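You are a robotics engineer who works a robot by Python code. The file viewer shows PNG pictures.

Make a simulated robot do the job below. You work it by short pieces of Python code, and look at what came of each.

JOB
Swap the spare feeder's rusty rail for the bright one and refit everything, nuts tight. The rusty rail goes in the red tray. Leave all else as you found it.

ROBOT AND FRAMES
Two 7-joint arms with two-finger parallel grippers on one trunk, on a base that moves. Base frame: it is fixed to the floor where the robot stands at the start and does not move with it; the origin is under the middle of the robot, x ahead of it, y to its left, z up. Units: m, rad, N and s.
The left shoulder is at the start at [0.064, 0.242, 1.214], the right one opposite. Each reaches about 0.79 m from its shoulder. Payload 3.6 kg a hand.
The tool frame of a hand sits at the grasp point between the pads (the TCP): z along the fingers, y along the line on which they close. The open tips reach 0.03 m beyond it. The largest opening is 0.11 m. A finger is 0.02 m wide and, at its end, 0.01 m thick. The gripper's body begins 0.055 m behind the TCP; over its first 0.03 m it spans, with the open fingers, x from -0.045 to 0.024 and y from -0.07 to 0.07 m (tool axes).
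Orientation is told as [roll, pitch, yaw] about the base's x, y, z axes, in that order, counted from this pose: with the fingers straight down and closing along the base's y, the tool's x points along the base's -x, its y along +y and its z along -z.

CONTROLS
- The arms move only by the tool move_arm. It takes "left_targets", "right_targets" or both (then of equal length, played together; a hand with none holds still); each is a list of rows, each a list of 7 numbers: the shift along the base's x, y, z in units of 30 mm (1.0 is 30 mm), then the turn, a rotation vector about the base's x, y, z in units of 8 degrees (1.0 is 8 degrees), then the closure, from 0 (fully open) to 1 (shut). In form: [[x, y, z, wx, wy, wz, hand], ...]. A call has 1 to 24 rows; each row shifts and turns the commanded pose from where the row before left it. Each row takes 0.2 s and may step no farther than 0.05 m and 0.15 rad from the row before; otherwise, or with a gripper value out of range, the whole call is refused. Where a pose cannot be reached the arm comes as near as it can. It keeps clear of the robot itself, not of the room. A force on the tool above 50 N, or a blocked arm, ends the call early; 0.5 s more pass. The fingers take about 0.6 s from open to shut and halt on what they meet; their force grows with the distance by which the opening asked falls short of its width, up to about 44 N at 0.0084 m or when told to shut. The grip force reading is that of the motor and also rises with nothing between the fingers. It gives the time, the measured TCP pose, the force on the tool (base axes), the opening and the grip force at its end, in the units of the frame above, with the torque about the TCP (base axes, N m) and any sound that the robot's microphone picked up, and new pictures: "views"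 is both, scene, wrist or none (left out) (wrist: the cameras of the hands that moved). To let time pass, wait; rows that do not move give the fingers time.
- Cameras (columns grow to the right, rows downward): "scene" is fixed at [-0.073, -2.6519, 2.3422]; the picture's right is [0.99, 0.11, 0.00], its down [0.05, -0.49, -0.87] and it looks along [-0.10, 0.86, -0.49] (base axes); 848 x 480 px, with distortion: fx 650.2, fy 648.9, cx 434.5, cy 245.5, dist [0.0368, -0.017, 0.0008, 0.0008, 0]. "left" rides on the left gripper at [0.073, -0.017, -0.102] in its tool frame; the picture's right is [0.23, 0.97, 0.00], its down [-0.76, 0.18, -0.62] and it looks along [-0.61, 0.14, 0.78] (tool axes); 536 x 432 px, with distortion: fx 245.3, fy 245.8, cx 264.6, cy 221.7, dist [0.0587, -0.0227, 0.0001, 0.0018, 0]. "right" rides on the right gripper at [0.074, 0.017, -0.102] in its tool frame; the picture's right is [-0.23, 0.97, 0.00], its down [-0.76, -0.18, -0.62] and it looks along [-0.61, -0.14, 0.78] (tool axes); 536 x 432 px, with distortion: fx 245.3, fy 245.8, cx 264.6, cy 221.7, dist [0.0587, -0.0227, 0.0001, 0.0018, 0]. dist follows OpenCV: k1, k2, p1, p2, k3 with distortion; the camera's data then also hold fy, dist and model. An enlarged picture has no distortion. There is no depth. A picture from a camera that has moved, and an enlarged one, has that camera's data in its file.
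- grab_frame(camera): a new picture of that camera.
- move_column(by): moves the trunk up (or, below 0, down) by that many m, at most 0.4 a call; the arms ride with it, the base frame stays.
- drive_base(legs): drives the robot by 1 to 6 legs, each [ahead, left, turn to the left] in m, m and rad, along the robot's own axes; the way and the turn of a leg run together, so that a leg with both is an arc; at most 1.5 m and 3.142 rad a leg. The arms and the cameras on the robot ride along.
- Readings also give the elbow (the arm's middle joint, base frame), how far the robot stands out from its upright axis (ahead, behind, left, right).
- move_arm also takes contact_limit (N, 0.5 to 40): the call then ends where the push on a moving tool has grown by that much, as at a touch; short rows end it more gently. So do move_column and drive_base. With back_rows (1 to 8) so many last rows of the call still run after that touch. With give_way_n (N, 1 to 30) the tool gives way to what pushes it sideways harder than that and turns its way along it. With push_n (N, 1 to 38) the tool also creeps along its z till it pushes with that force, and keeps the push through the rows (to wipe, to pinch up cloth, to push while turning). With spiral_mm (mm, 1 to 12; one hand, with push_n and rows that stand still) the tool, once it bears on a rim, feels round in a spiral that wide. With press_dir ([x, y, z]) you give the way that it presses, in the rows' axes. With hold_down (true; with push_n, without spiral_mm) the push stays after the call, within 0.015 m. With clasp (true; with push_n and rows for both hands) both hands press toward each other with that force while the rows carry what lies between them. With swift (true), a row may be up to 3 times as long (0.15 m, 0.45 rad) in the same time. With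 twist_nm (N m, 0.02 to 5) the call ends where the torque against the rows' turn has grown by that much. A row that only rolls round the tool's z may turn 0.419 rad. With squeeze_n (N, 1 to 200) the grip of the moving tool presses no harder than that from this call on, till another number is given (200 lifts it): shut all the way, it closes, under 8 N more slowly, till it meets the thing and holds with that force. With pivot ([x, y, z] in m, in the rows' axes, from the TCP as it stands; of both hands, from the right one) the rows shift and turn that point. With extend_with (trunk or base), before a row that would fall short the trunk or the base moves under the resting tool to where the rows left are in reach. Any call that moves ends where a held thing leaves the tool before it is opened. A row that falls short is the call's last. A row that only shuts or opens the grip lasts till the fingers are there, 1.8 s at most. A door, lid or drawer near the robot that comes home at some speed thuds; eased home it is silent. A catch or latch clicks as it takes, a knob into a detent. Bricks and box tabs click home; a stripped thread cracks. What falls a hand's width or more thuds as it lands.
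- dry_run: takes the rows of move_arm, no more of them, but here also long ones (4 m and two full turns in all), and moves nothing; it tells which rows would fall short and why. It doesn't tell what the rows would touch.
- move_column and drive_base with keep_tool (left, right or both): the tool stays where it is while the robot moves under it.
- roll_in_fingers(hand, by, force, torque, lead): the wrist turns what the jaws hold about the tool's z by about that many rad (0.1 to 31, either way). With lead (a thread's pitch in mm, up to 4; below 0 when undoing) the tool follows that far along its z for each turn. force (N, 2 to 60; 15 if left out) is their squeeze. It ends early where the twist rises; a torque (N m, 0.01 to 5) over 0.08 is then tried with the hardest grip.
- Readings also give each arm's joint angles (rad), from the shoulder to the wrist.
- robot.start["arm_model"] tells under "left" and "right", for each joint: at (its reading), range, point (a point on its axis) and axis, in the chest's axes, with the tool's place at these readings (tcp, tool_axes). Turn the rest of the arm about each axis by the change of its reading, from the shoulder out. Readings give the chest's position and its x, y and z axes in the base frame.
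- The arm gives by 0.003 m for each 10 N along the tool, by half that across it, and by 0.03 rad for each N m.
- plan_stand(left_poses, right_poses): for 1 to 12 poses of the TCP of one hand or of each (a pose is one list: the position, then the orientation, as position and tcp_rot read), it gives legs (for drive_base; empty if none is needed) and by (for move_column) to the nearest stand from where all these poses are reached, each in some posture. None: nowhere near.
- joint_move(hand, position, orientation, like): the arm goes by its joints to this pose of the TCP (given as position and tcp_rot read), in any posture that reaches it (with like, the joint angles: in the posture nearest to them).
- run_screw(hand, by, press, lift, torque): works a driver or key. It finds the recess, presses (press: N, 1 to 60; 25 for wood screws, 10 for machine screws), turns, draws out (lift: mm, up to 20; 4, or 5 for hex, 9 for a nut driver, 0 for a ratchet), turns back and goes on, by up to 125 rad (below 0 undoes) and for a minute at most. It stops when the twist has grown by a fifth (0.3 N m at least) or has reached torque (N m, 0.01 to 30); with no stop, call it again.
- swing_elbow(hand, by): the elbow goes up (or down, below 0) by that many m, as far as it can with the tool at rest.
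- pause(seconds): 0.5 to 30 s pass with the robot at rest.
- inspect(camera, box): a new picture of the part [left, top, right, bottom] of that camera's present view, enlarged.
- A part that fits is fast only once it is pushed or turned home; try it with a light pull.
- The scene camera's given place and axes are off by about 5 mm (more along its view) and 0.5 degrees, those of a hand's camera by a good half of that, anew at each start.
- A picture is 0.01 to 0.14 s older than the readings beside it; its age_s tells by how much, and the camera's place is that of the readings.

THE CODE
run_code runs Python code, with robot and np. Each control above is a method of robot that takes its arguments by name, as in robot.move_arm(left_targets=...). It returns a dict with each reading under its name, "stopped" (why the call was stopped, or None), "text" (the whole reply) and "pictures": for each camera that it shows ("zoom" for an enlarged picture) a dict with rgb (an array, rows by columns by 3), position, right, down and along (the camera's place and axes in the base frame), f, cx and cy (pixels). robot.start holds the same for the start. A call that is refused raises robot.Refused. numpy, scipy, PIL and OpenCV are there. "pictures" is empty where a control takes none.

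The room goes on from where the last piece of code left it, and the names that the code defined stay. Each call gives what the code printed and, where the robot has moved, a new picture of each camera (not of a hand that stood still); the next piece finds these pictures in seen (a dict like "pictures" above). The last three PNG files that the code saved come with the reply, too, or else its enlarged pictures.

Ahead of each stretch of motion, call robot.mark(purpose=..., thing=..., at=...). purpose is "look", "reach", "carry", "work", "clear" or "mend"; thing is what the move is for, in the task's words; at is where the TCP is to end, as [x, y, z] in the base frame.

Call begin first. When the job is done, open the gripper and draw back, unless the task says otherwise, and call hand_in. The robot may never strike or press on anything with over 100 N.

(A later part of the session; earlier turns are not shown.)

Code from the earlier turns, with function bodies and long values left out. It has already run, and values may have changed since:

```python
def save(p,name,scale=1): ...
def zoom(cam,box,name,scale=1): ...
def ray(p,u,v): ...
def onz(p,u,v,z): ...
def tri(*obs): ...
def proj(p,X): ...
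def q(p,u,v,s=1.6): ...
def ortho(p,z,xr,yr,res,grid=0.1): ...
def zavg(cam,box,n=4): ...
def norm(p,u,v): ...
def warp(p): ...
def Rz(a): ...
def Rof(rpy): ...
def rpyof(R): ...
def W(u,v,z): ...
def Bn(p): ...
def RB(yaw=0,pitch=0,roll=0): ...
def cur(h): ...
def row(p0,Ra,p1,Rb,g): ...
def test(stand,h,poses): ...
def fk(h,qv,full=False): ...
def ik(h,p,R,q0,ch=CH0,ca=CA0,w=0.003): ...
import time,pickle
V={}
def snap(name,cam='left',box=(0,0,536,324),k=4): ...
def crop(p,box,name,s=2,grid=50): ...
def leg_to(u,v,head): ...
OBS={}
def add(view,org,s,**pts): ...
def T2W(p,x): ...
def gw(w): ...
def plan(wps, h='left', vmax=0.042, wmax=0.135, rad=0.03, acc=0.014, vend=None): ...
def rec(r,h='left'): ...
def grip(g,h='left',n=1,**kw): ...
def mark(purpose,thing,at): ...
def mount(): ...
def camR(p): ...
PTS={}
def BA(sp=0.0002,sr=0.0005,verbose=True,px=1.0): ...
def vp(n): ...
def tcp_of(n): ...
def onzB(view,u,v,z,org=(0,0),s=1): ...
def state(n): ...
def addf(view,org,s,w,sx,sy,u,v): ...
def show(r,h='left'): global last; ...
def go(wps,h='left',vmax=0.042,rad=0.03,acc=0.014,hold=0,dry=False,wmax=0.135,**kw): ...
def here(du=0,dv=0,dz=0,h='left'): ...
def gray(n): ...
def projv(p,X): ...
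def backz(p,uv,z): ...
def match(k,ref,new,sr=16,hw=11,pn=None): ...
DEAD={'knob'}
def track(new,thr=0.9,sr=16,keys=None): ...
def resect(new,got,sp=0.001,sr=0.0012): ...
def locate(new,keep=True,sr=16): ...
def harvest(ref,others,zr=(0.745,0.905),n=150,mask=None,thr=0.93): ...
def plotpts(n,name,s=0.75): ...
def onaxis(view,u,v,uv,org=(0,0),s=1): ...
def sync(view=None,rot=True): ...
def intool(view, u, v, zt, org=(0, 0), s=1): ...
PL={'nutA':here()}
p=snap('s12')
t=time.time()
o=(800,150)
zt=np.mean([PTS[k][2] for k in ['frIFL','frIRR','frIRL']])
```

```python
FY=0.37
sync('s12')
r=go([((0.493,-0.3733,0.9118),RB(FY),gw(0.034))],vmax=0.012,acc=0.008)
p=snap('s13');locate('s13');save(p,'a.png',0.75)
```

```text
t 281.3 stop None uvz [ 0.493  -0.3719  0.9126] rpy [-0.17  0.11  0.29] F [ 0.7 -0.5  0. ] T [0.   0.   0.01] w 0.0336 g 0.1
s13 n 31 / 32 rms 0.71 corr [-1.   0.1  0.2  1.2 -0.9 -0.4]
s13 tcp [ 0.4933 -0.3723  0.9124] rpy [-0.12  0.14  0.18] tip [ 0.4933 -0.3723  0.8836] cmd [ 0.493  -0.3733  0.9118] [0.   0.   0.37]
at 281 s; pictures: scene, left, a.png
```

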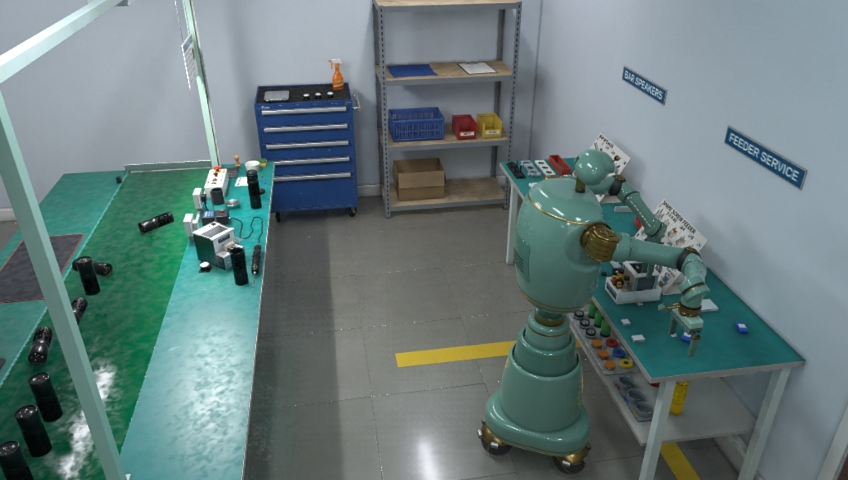

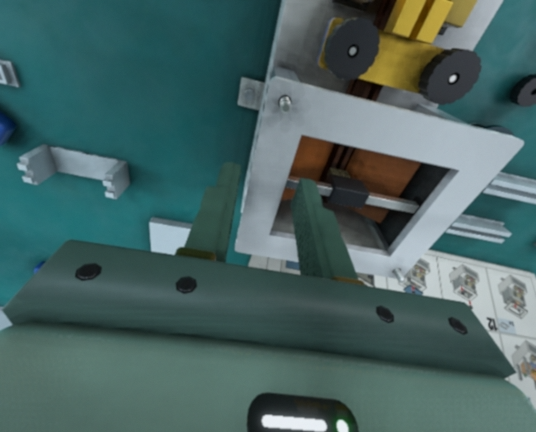

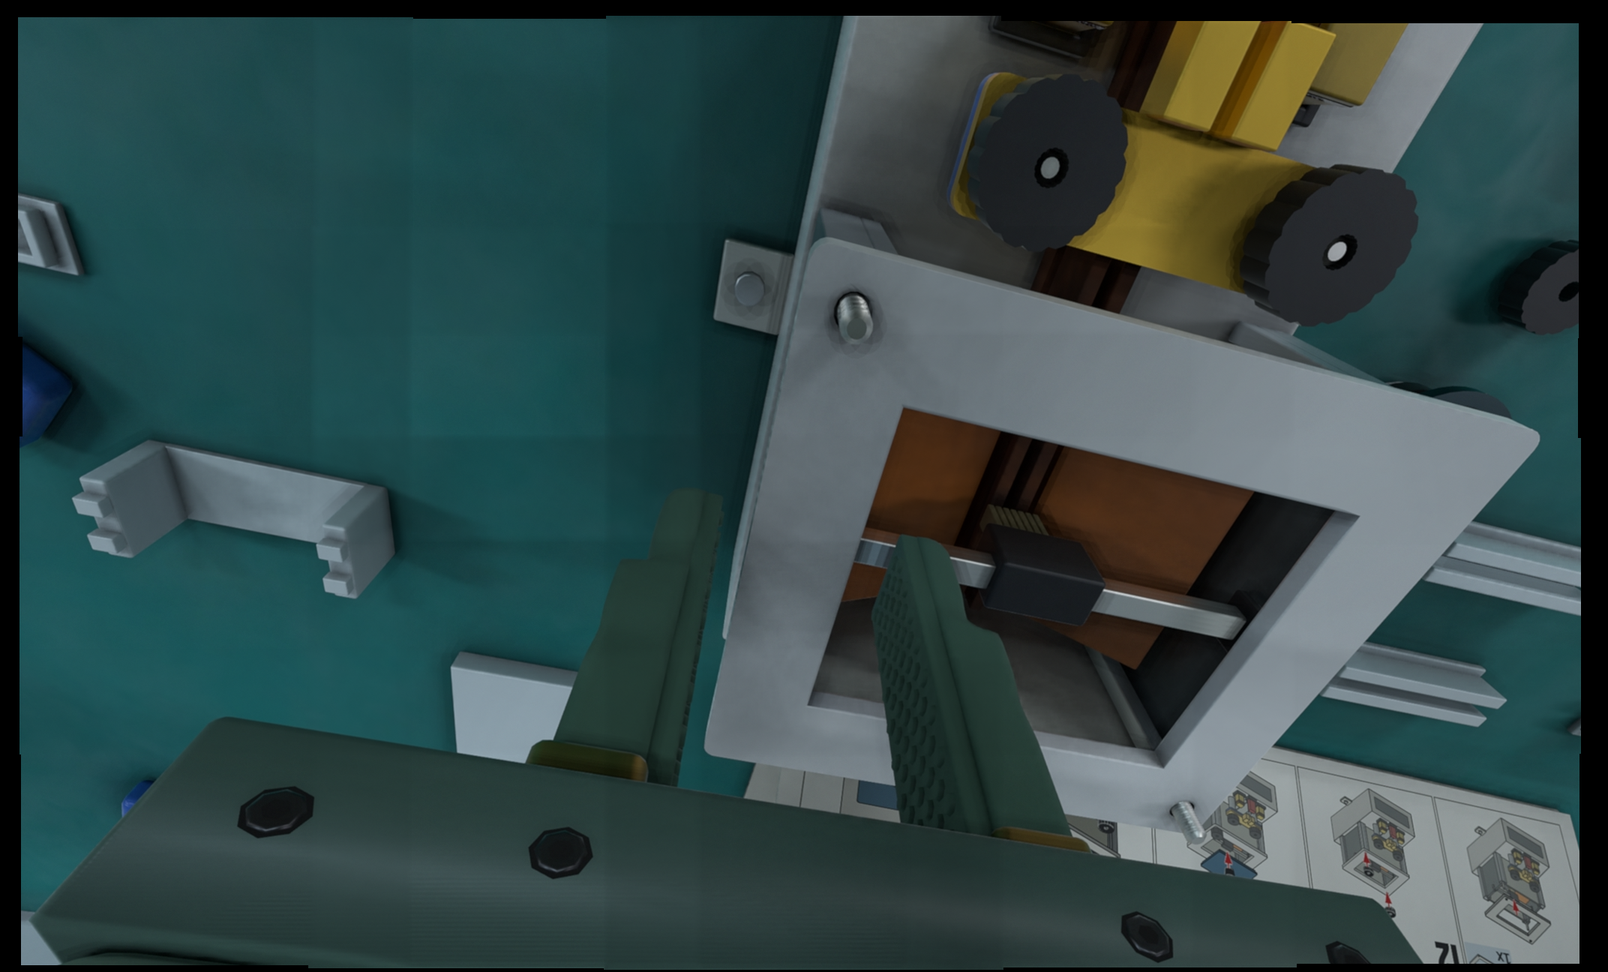

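```python
sync('s13')
r=go([((0.4933,-0.3731,0.9111),RB(FY),gw(0.03))],vmax=0.012,acc=0.008)
r=grip(1.0,squeeze_n=200,n=3)
p=snap('frame_grip');locate('frame_grip');save(p,'a.png',0.75)
```

```text
t 282.0 stop None uvz [ 0.4927 -0.3718  0.9101] rpy [-0.17  0.11  0.29] F [-0.6  0.1 -0.6] T [-0.01  0.04  0.  ] w 0.0299 g 0.2
t 283.0 stop None uvz [ 0.4924 -0.3719  0.9105] rpy [-0.29 -0.23  0.46] F [-0.2  0.6  0.8] T [ 0.06  0.09 -0.03] w 0.02 g 44.2
frame_grip n 28 / 32 rms 0.7 corr [ 0.2 -0.3  0.1 -0.5 -1.7  0.8]
frame_grip tcp [ 0.4934 -0.3725  0.9113] rpy [-0.21 -0.24  0.43] tip [ 0.4936 -0.3726  0.8825] cmd [ 0.4933 -0.3731  0.9111] [0.   0.   0.37]
at 283 s; pictures: scene, left, a.png
```

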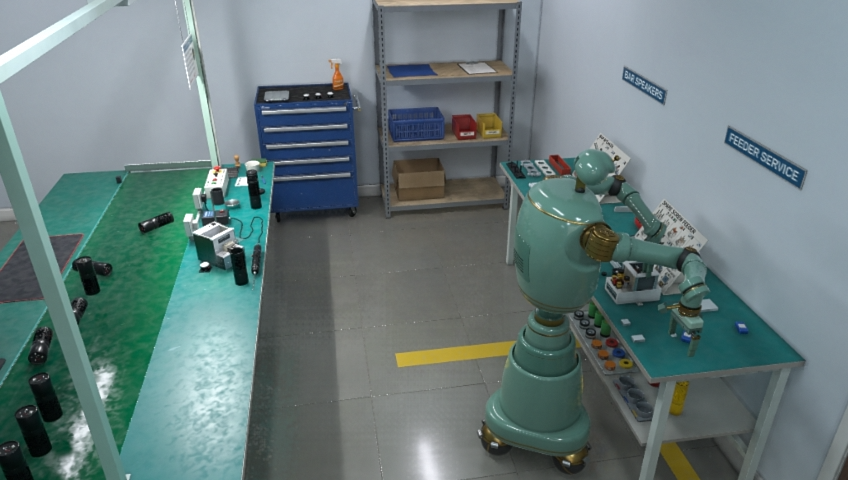

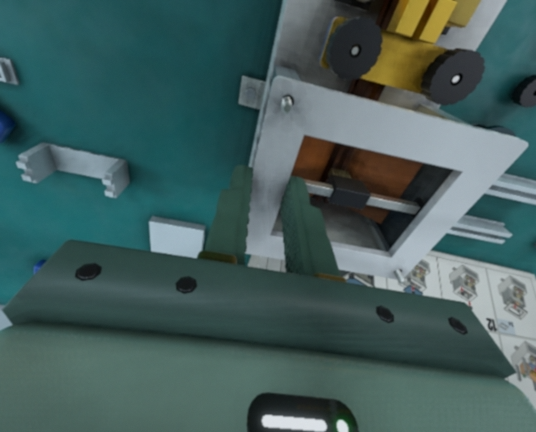

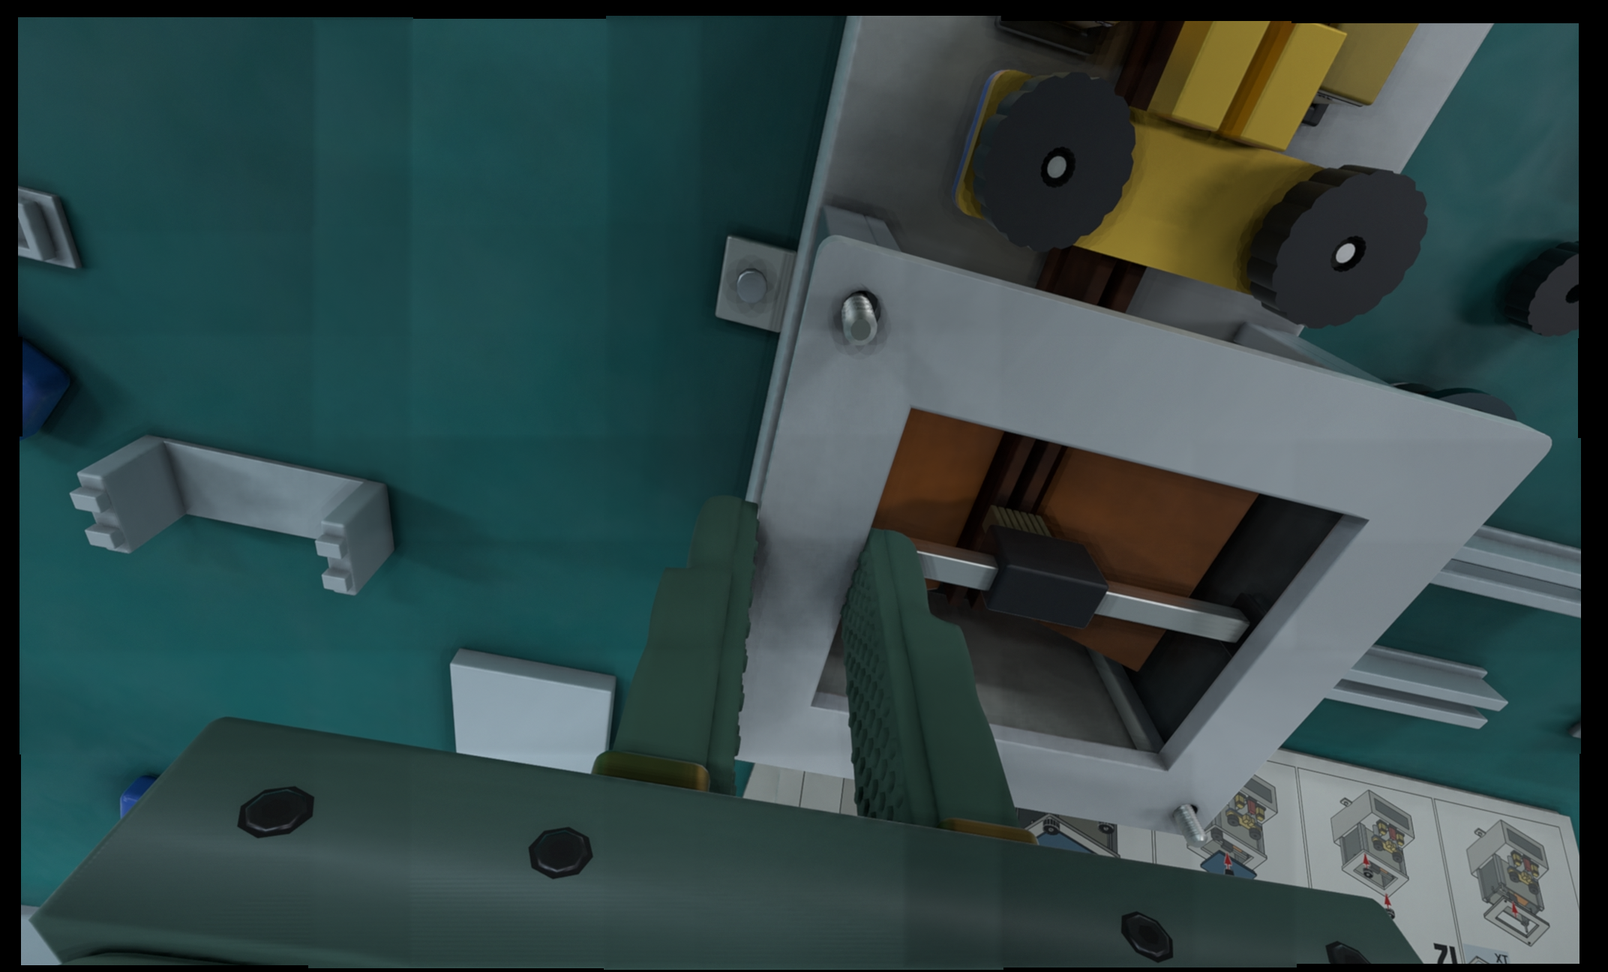

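```python
for k in ['frIFL','frIRR','frIRL']: DEAD.add(k)
mark('carry','top frame',(0.47,-0.54,0.781))
r=go([(here(dz=0.024),)],contact_limit=8,vmax=0.005,acc=0.005)
p=snap('frame_up');locate('frame_up');save(p,'a.png',0.75)
z=zoom('scene',[605,250,675,300],'b.png',1.5)
```

```text
t 284.4 stop None uvz [ 0.4924 -0.3728  0.9336] rpy [-0.29 -0.11  0.57] F [-0.4 -0.5 -1. ] T [-0.09  0.01  0.01] w 0.02 g 43.9
frame_up n 34 / 35 rms 0.58 corr [-1.2  0.4  1.2 -2.3 -0.6  0. ]
frame_up tcp [ 0.4918 -0.3719  0.9326] rpy [-0.28 -0.14  0.46] tip [ 0.4919 -0.3721  0.9038] cmd [ 0.4933 -0.3731  0.9351] [0.   0.   0.37]
at 284 s; pictures: scene, left, a.png, b.png
```

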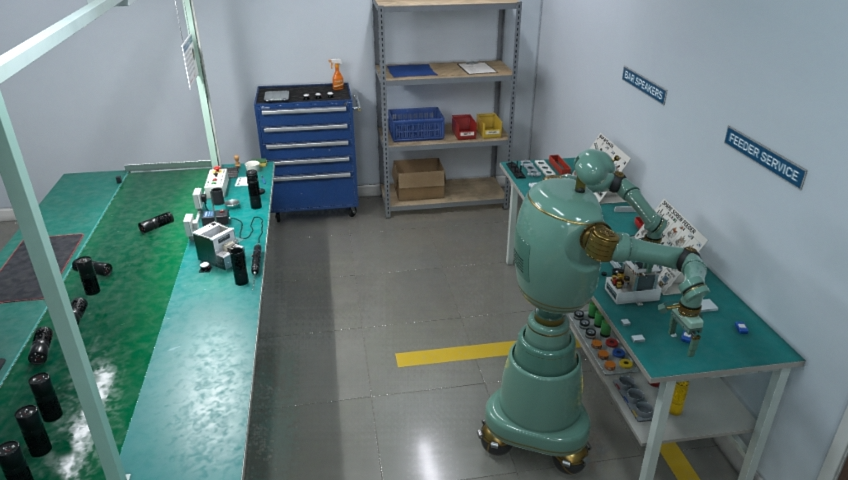

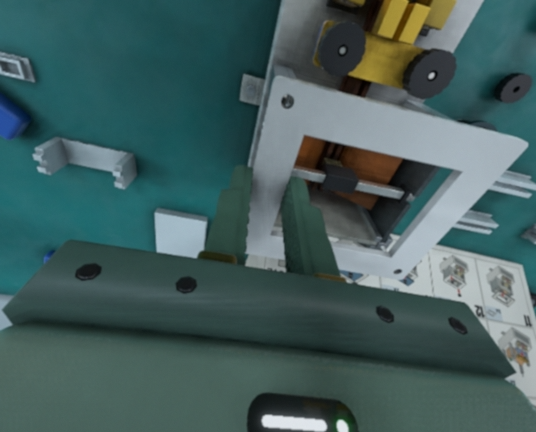

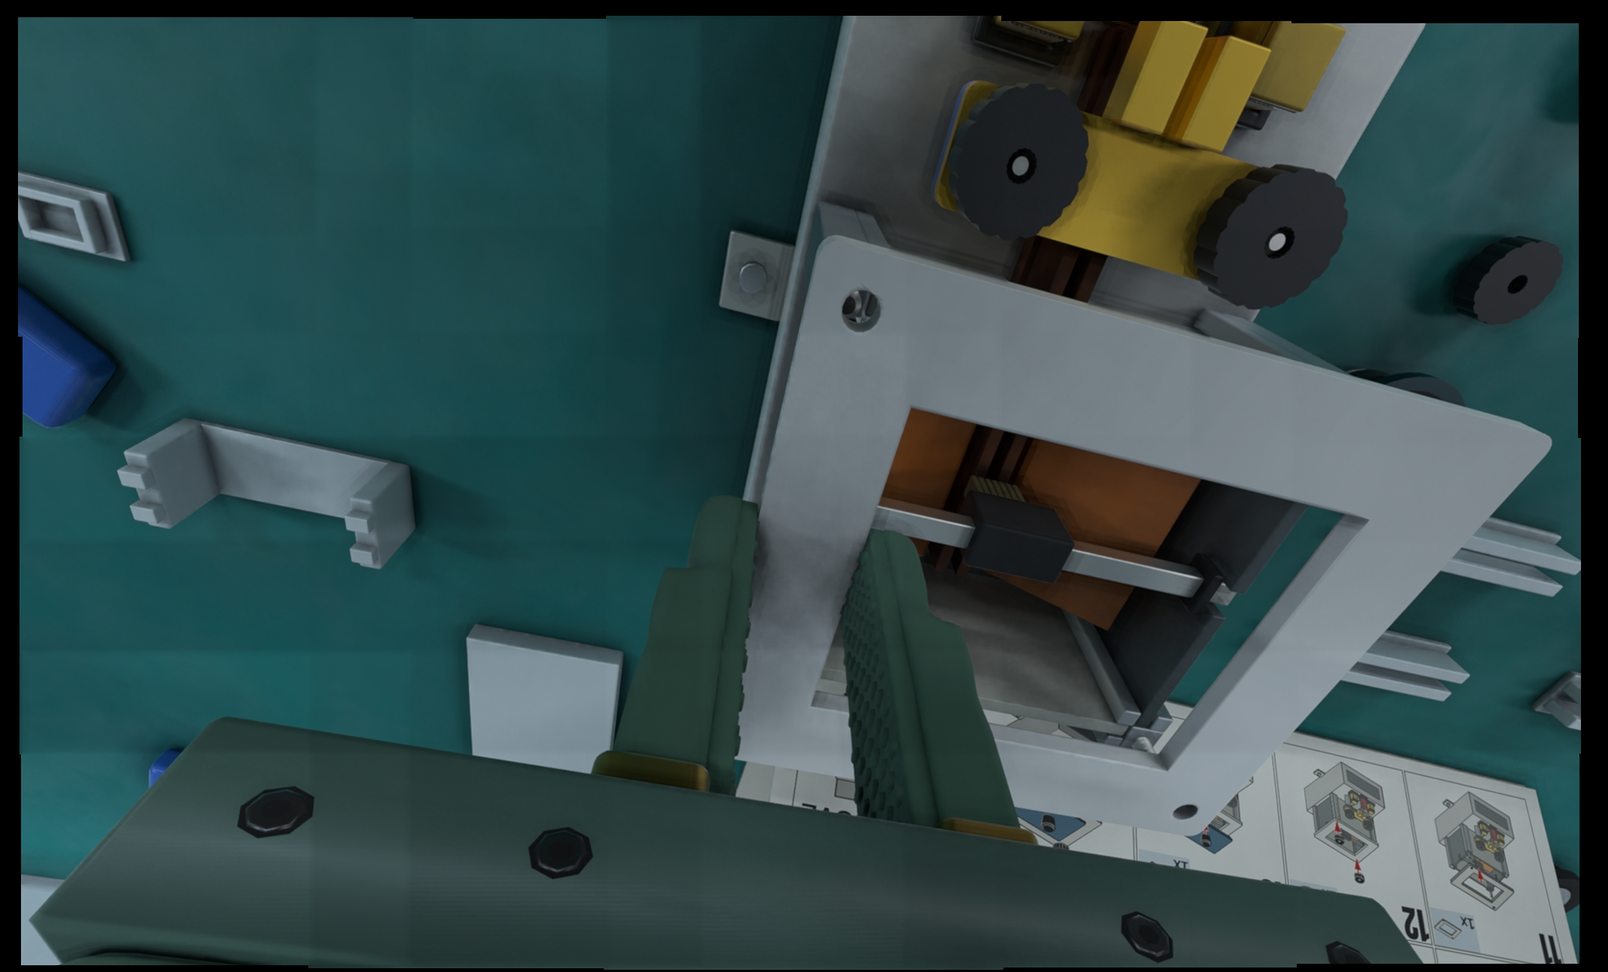

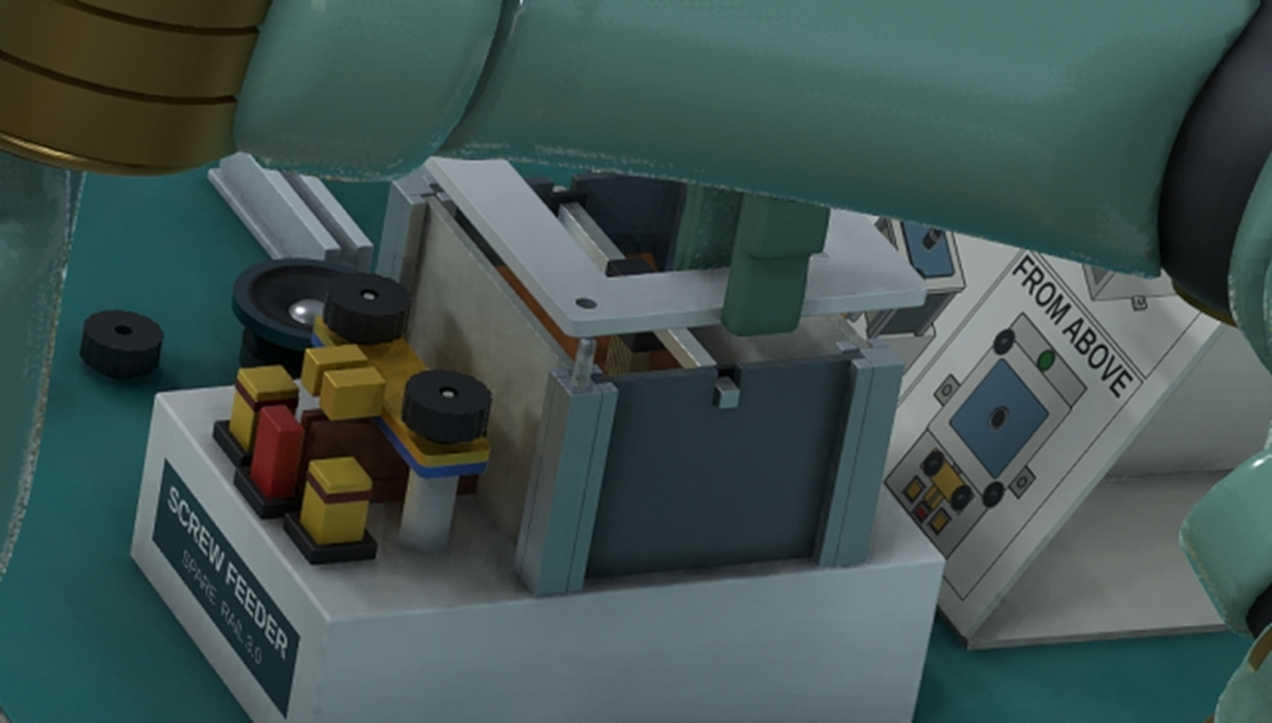

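```python
r=go([((0.49,-0.385,0.95),),((0.47,-0.545,0.945),),((0.47,-0.545,0.792),)],vmax=0.036)
r=go([((0.47,-0.545,0.775),)],contact_limit=3,vmax=0.0025,acc=0.003)
p=snap('frame_touch');locate('frame_touch');save(p,'a.png',0.75)
```

```text
t 286.9 stop None uvz [ 0.4696 -0.5447  0.7901] rpy [-0.29 -0.11  0.57] F [ 0.4 -0.1 -1.7] T [-0.03 -0.02  0.  ] w 0.02 g 43.9
t 288.8 stop stopped in row 7 (left hand): the force on the tool changed by as much as was asked; the commanded pose now lies on the row's line, as far along as the tool got uvz [ 0.4693 -0.5442  0.7815] rpy [-0.29 -0.11  0.57] F [-0.4 -0.1 -0.3] T [-0.01 -0.05  0.02] w 0.02 g 44.0
    stopped in row 7 (left hand): the force on the tool changed by as much as was asked; the commanded pose now lies on the row's line, as far along as the tool got
frame_touch n 5 / 5 rms 0.98 corr [-0.3  0.4  0.8  0.5  0.2 -0.8]
frame_touch tcp [ 0.4699 -0.5445  0.7819] rpy [-0.24 -0.08  0.38] tip [ 0.47   -0.5447  0.7532] cmd [ 0.47   -0.545   0.7815] [0.   0.   0.37]
at 289 s; pictures: scene, left, a.png
```

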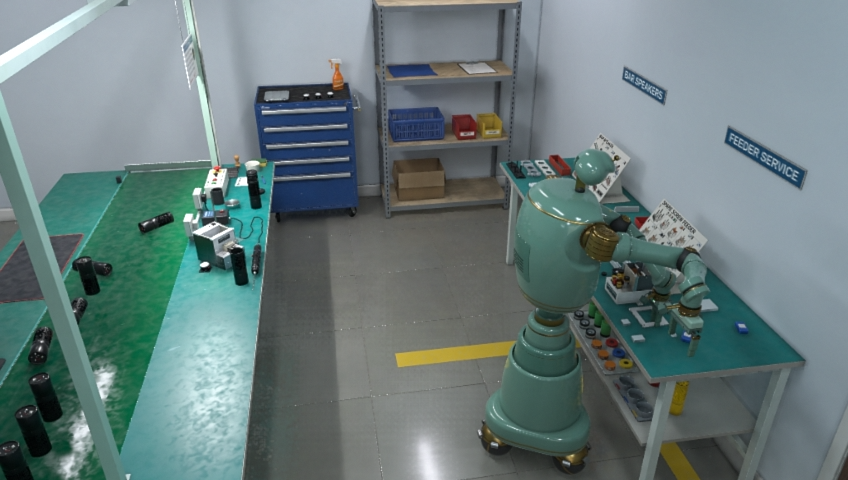

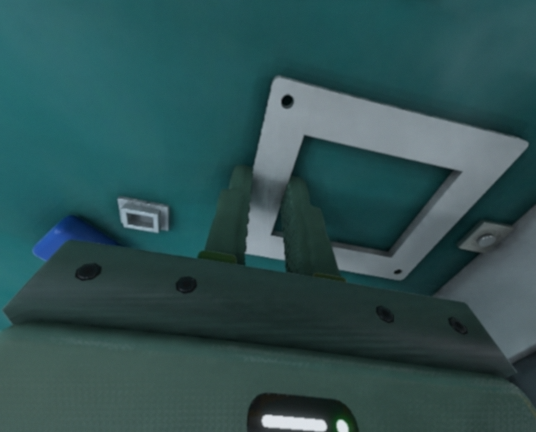

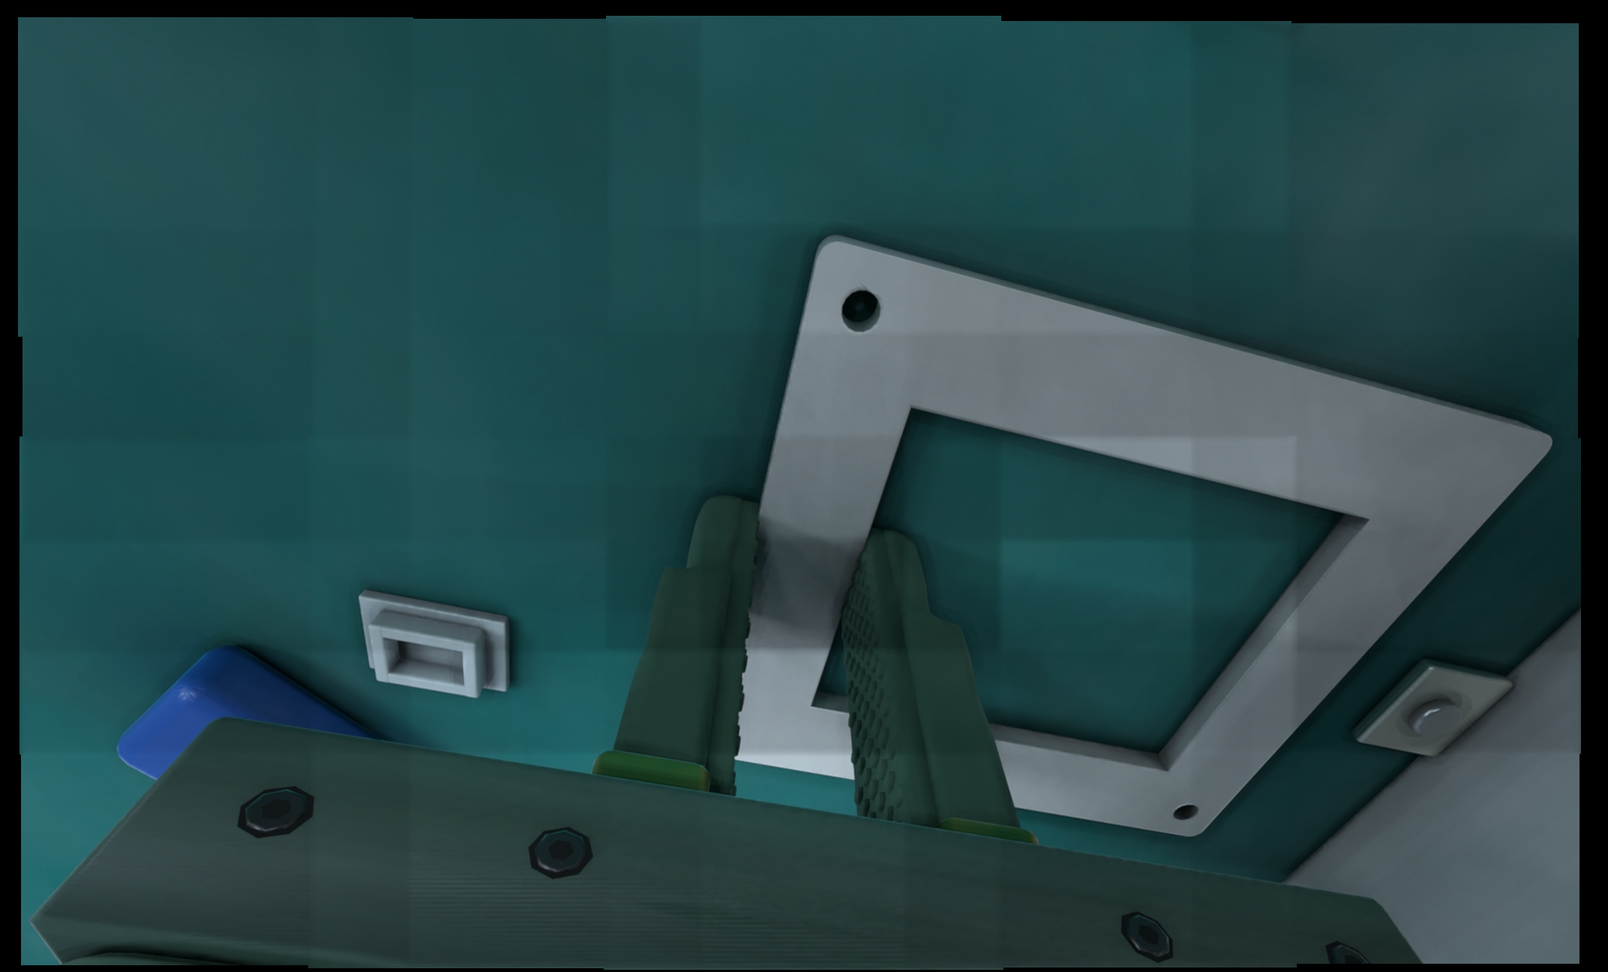

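```python
mark('clear','top frame',(0.47,-0.545,0.85))
r=grip(gw(0.034));sync();PL['frame']=here()
p=snap('frame_down');locate('frame_down')
go([(here(dz=0.1),),((0.5905,-0.557,0.87),RB(-90)),((0.5905,-0.557,0.81),)],dry=True)
mark('reach','brush',(0.493,-0.3177,0.895))
r=go([(here(dz=0.15),RB(-20)),((0.485,-0.39,0.965),RB(-75)),((0.493,-0.3177,0.96),RB(-90+FY),gw(0.03)),((0.493,-0.3177,0.935),)])
p=snap('s14');locate('s14');save(p,'a.png',0.75)
```

```text
t 289.4 stop None uvz [ 0.469  -0.5446  0.7807] rpy [-0.23  0.    0.46] F [1.  0.5 0. ] T [-0.03 -0.   -0.02] w 0.0337 g 0.0
frame_down n 5 / 5 rms 1.08 corr [ 0.7 -0.3  0.7  0.6  0.1 -2.3]
frame_down tcp [ 0.4695 -0.5446  0.7813] rpy [-0.14  0.01  0.47] tip [ 0.4695 -0.5447  0.7525] cmd [ 0.469  -0.5444  0.7807] [-0.2   0.01  0.53]
18 left hand would fall short: row 11, 12, 13, 14, 15, 16, 17, 18 (row 11: joint 2 at its end (1 is at the shoulder); short by 0.01 m and 0.122 rad; the last pose is in reach with the trunk moved by -0.2 m; with extend_with the robot looks for a place from which the rows are in reach)
t 293.0 stop None uvz [ 0.4925 -0.3155  0.9347] rpy [  0.23  -0.11 -89.73] F [ 0.4 -0.3  0.8] T [0.01 0.02 0.  ] w 0.0298 g 0.1
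s14 n 31 / 38 rms 1.17 corr [-0.2 -0.3  0.4 -0.3 -0.3  0.1]
s14 tcp [ 0.4927 -0.3157  0.9351] rpy [  0.19  -0.07 -89.74] tip [ 0.4928 -0.3157  0.9063] cmd [ 0.493  -0.3177  0.935 ] [  0.     0.   -89.63]
at 293 s; pictures: scene, left, a.png
```

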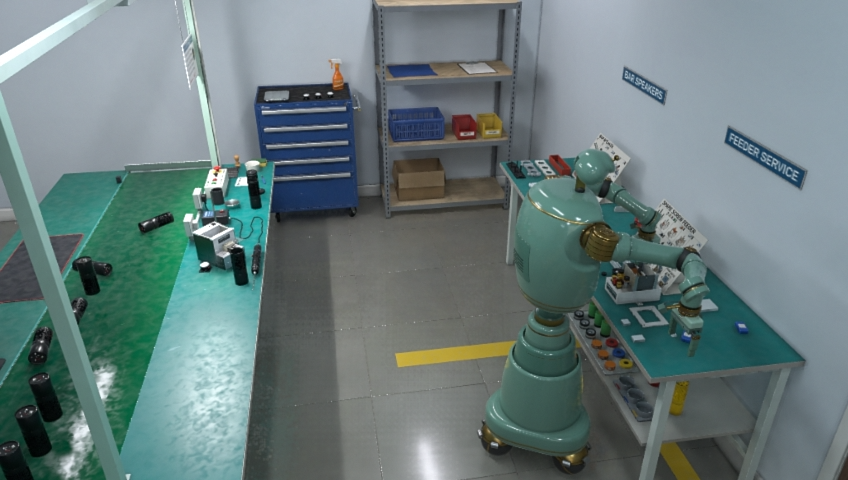

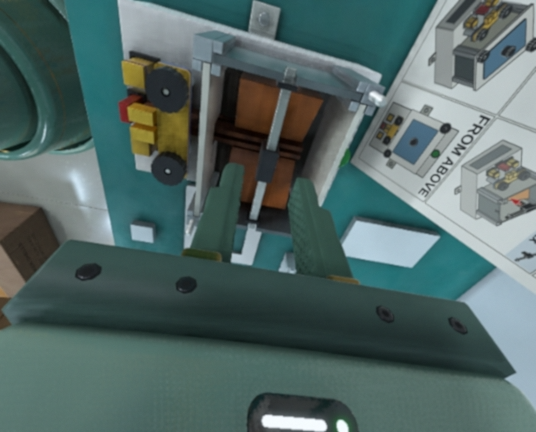

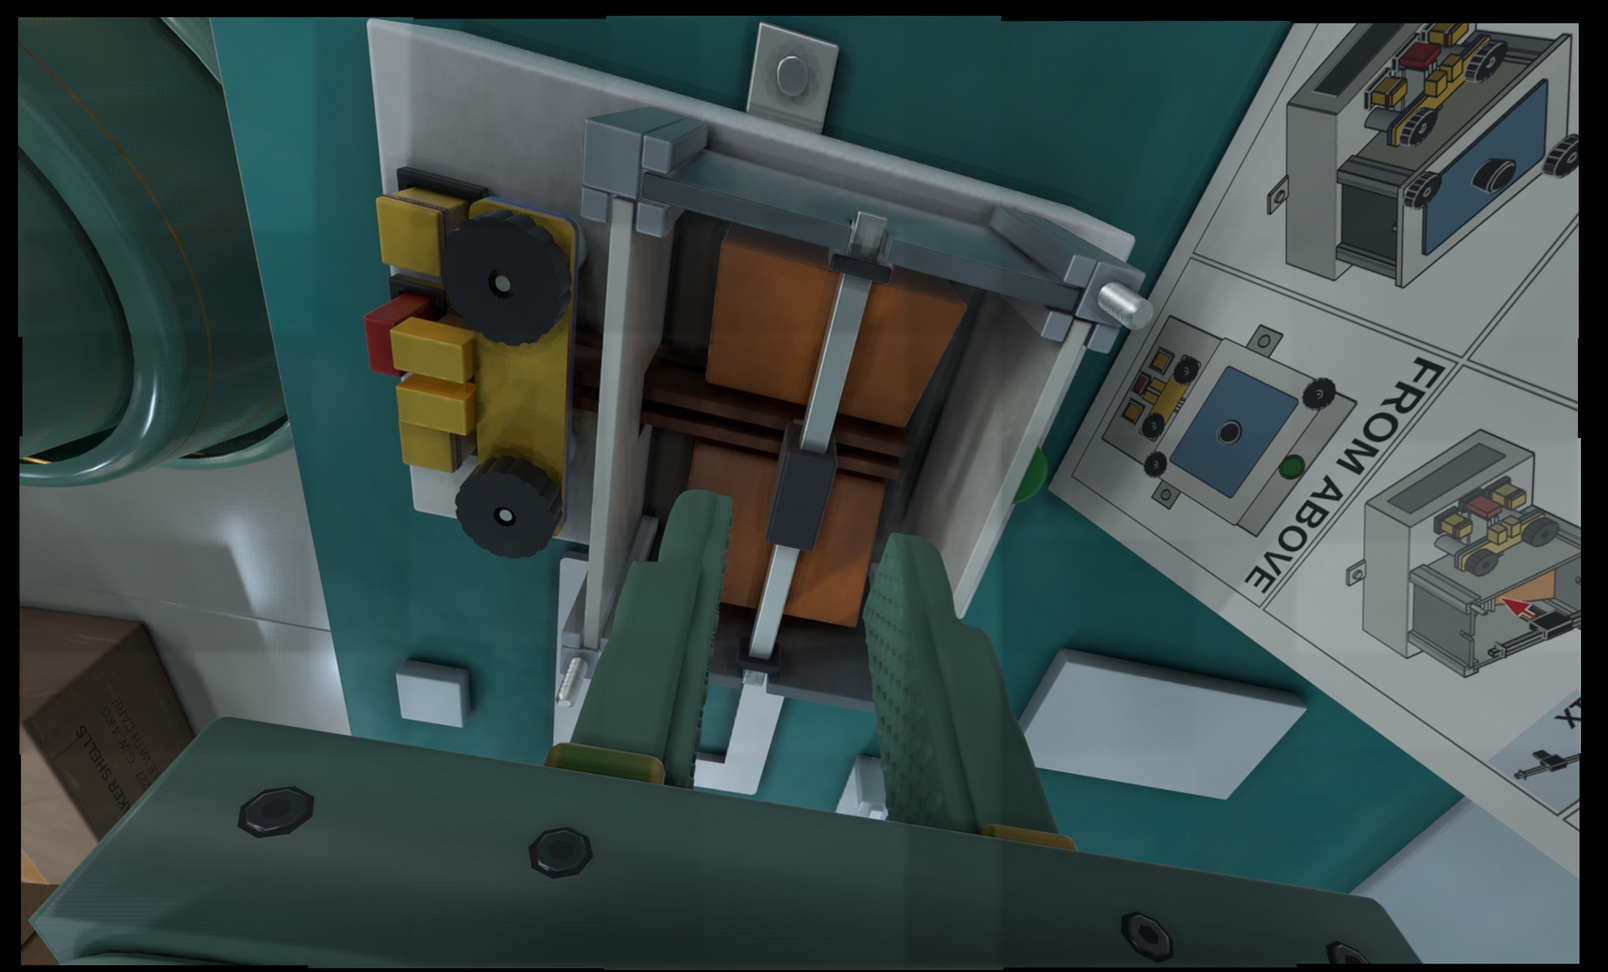

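```python
crop(V['s14'],(740,110,1240,470),'a.png',3,20)
crop(V['s14'],(700,520,1240,980),'b.png',2.6,20)
crop(V['s14'],(1180,240,1600,660),'c.png',2.6,20)
```

```text
at 293 s; pictures: a.png, b.png, c.png
```

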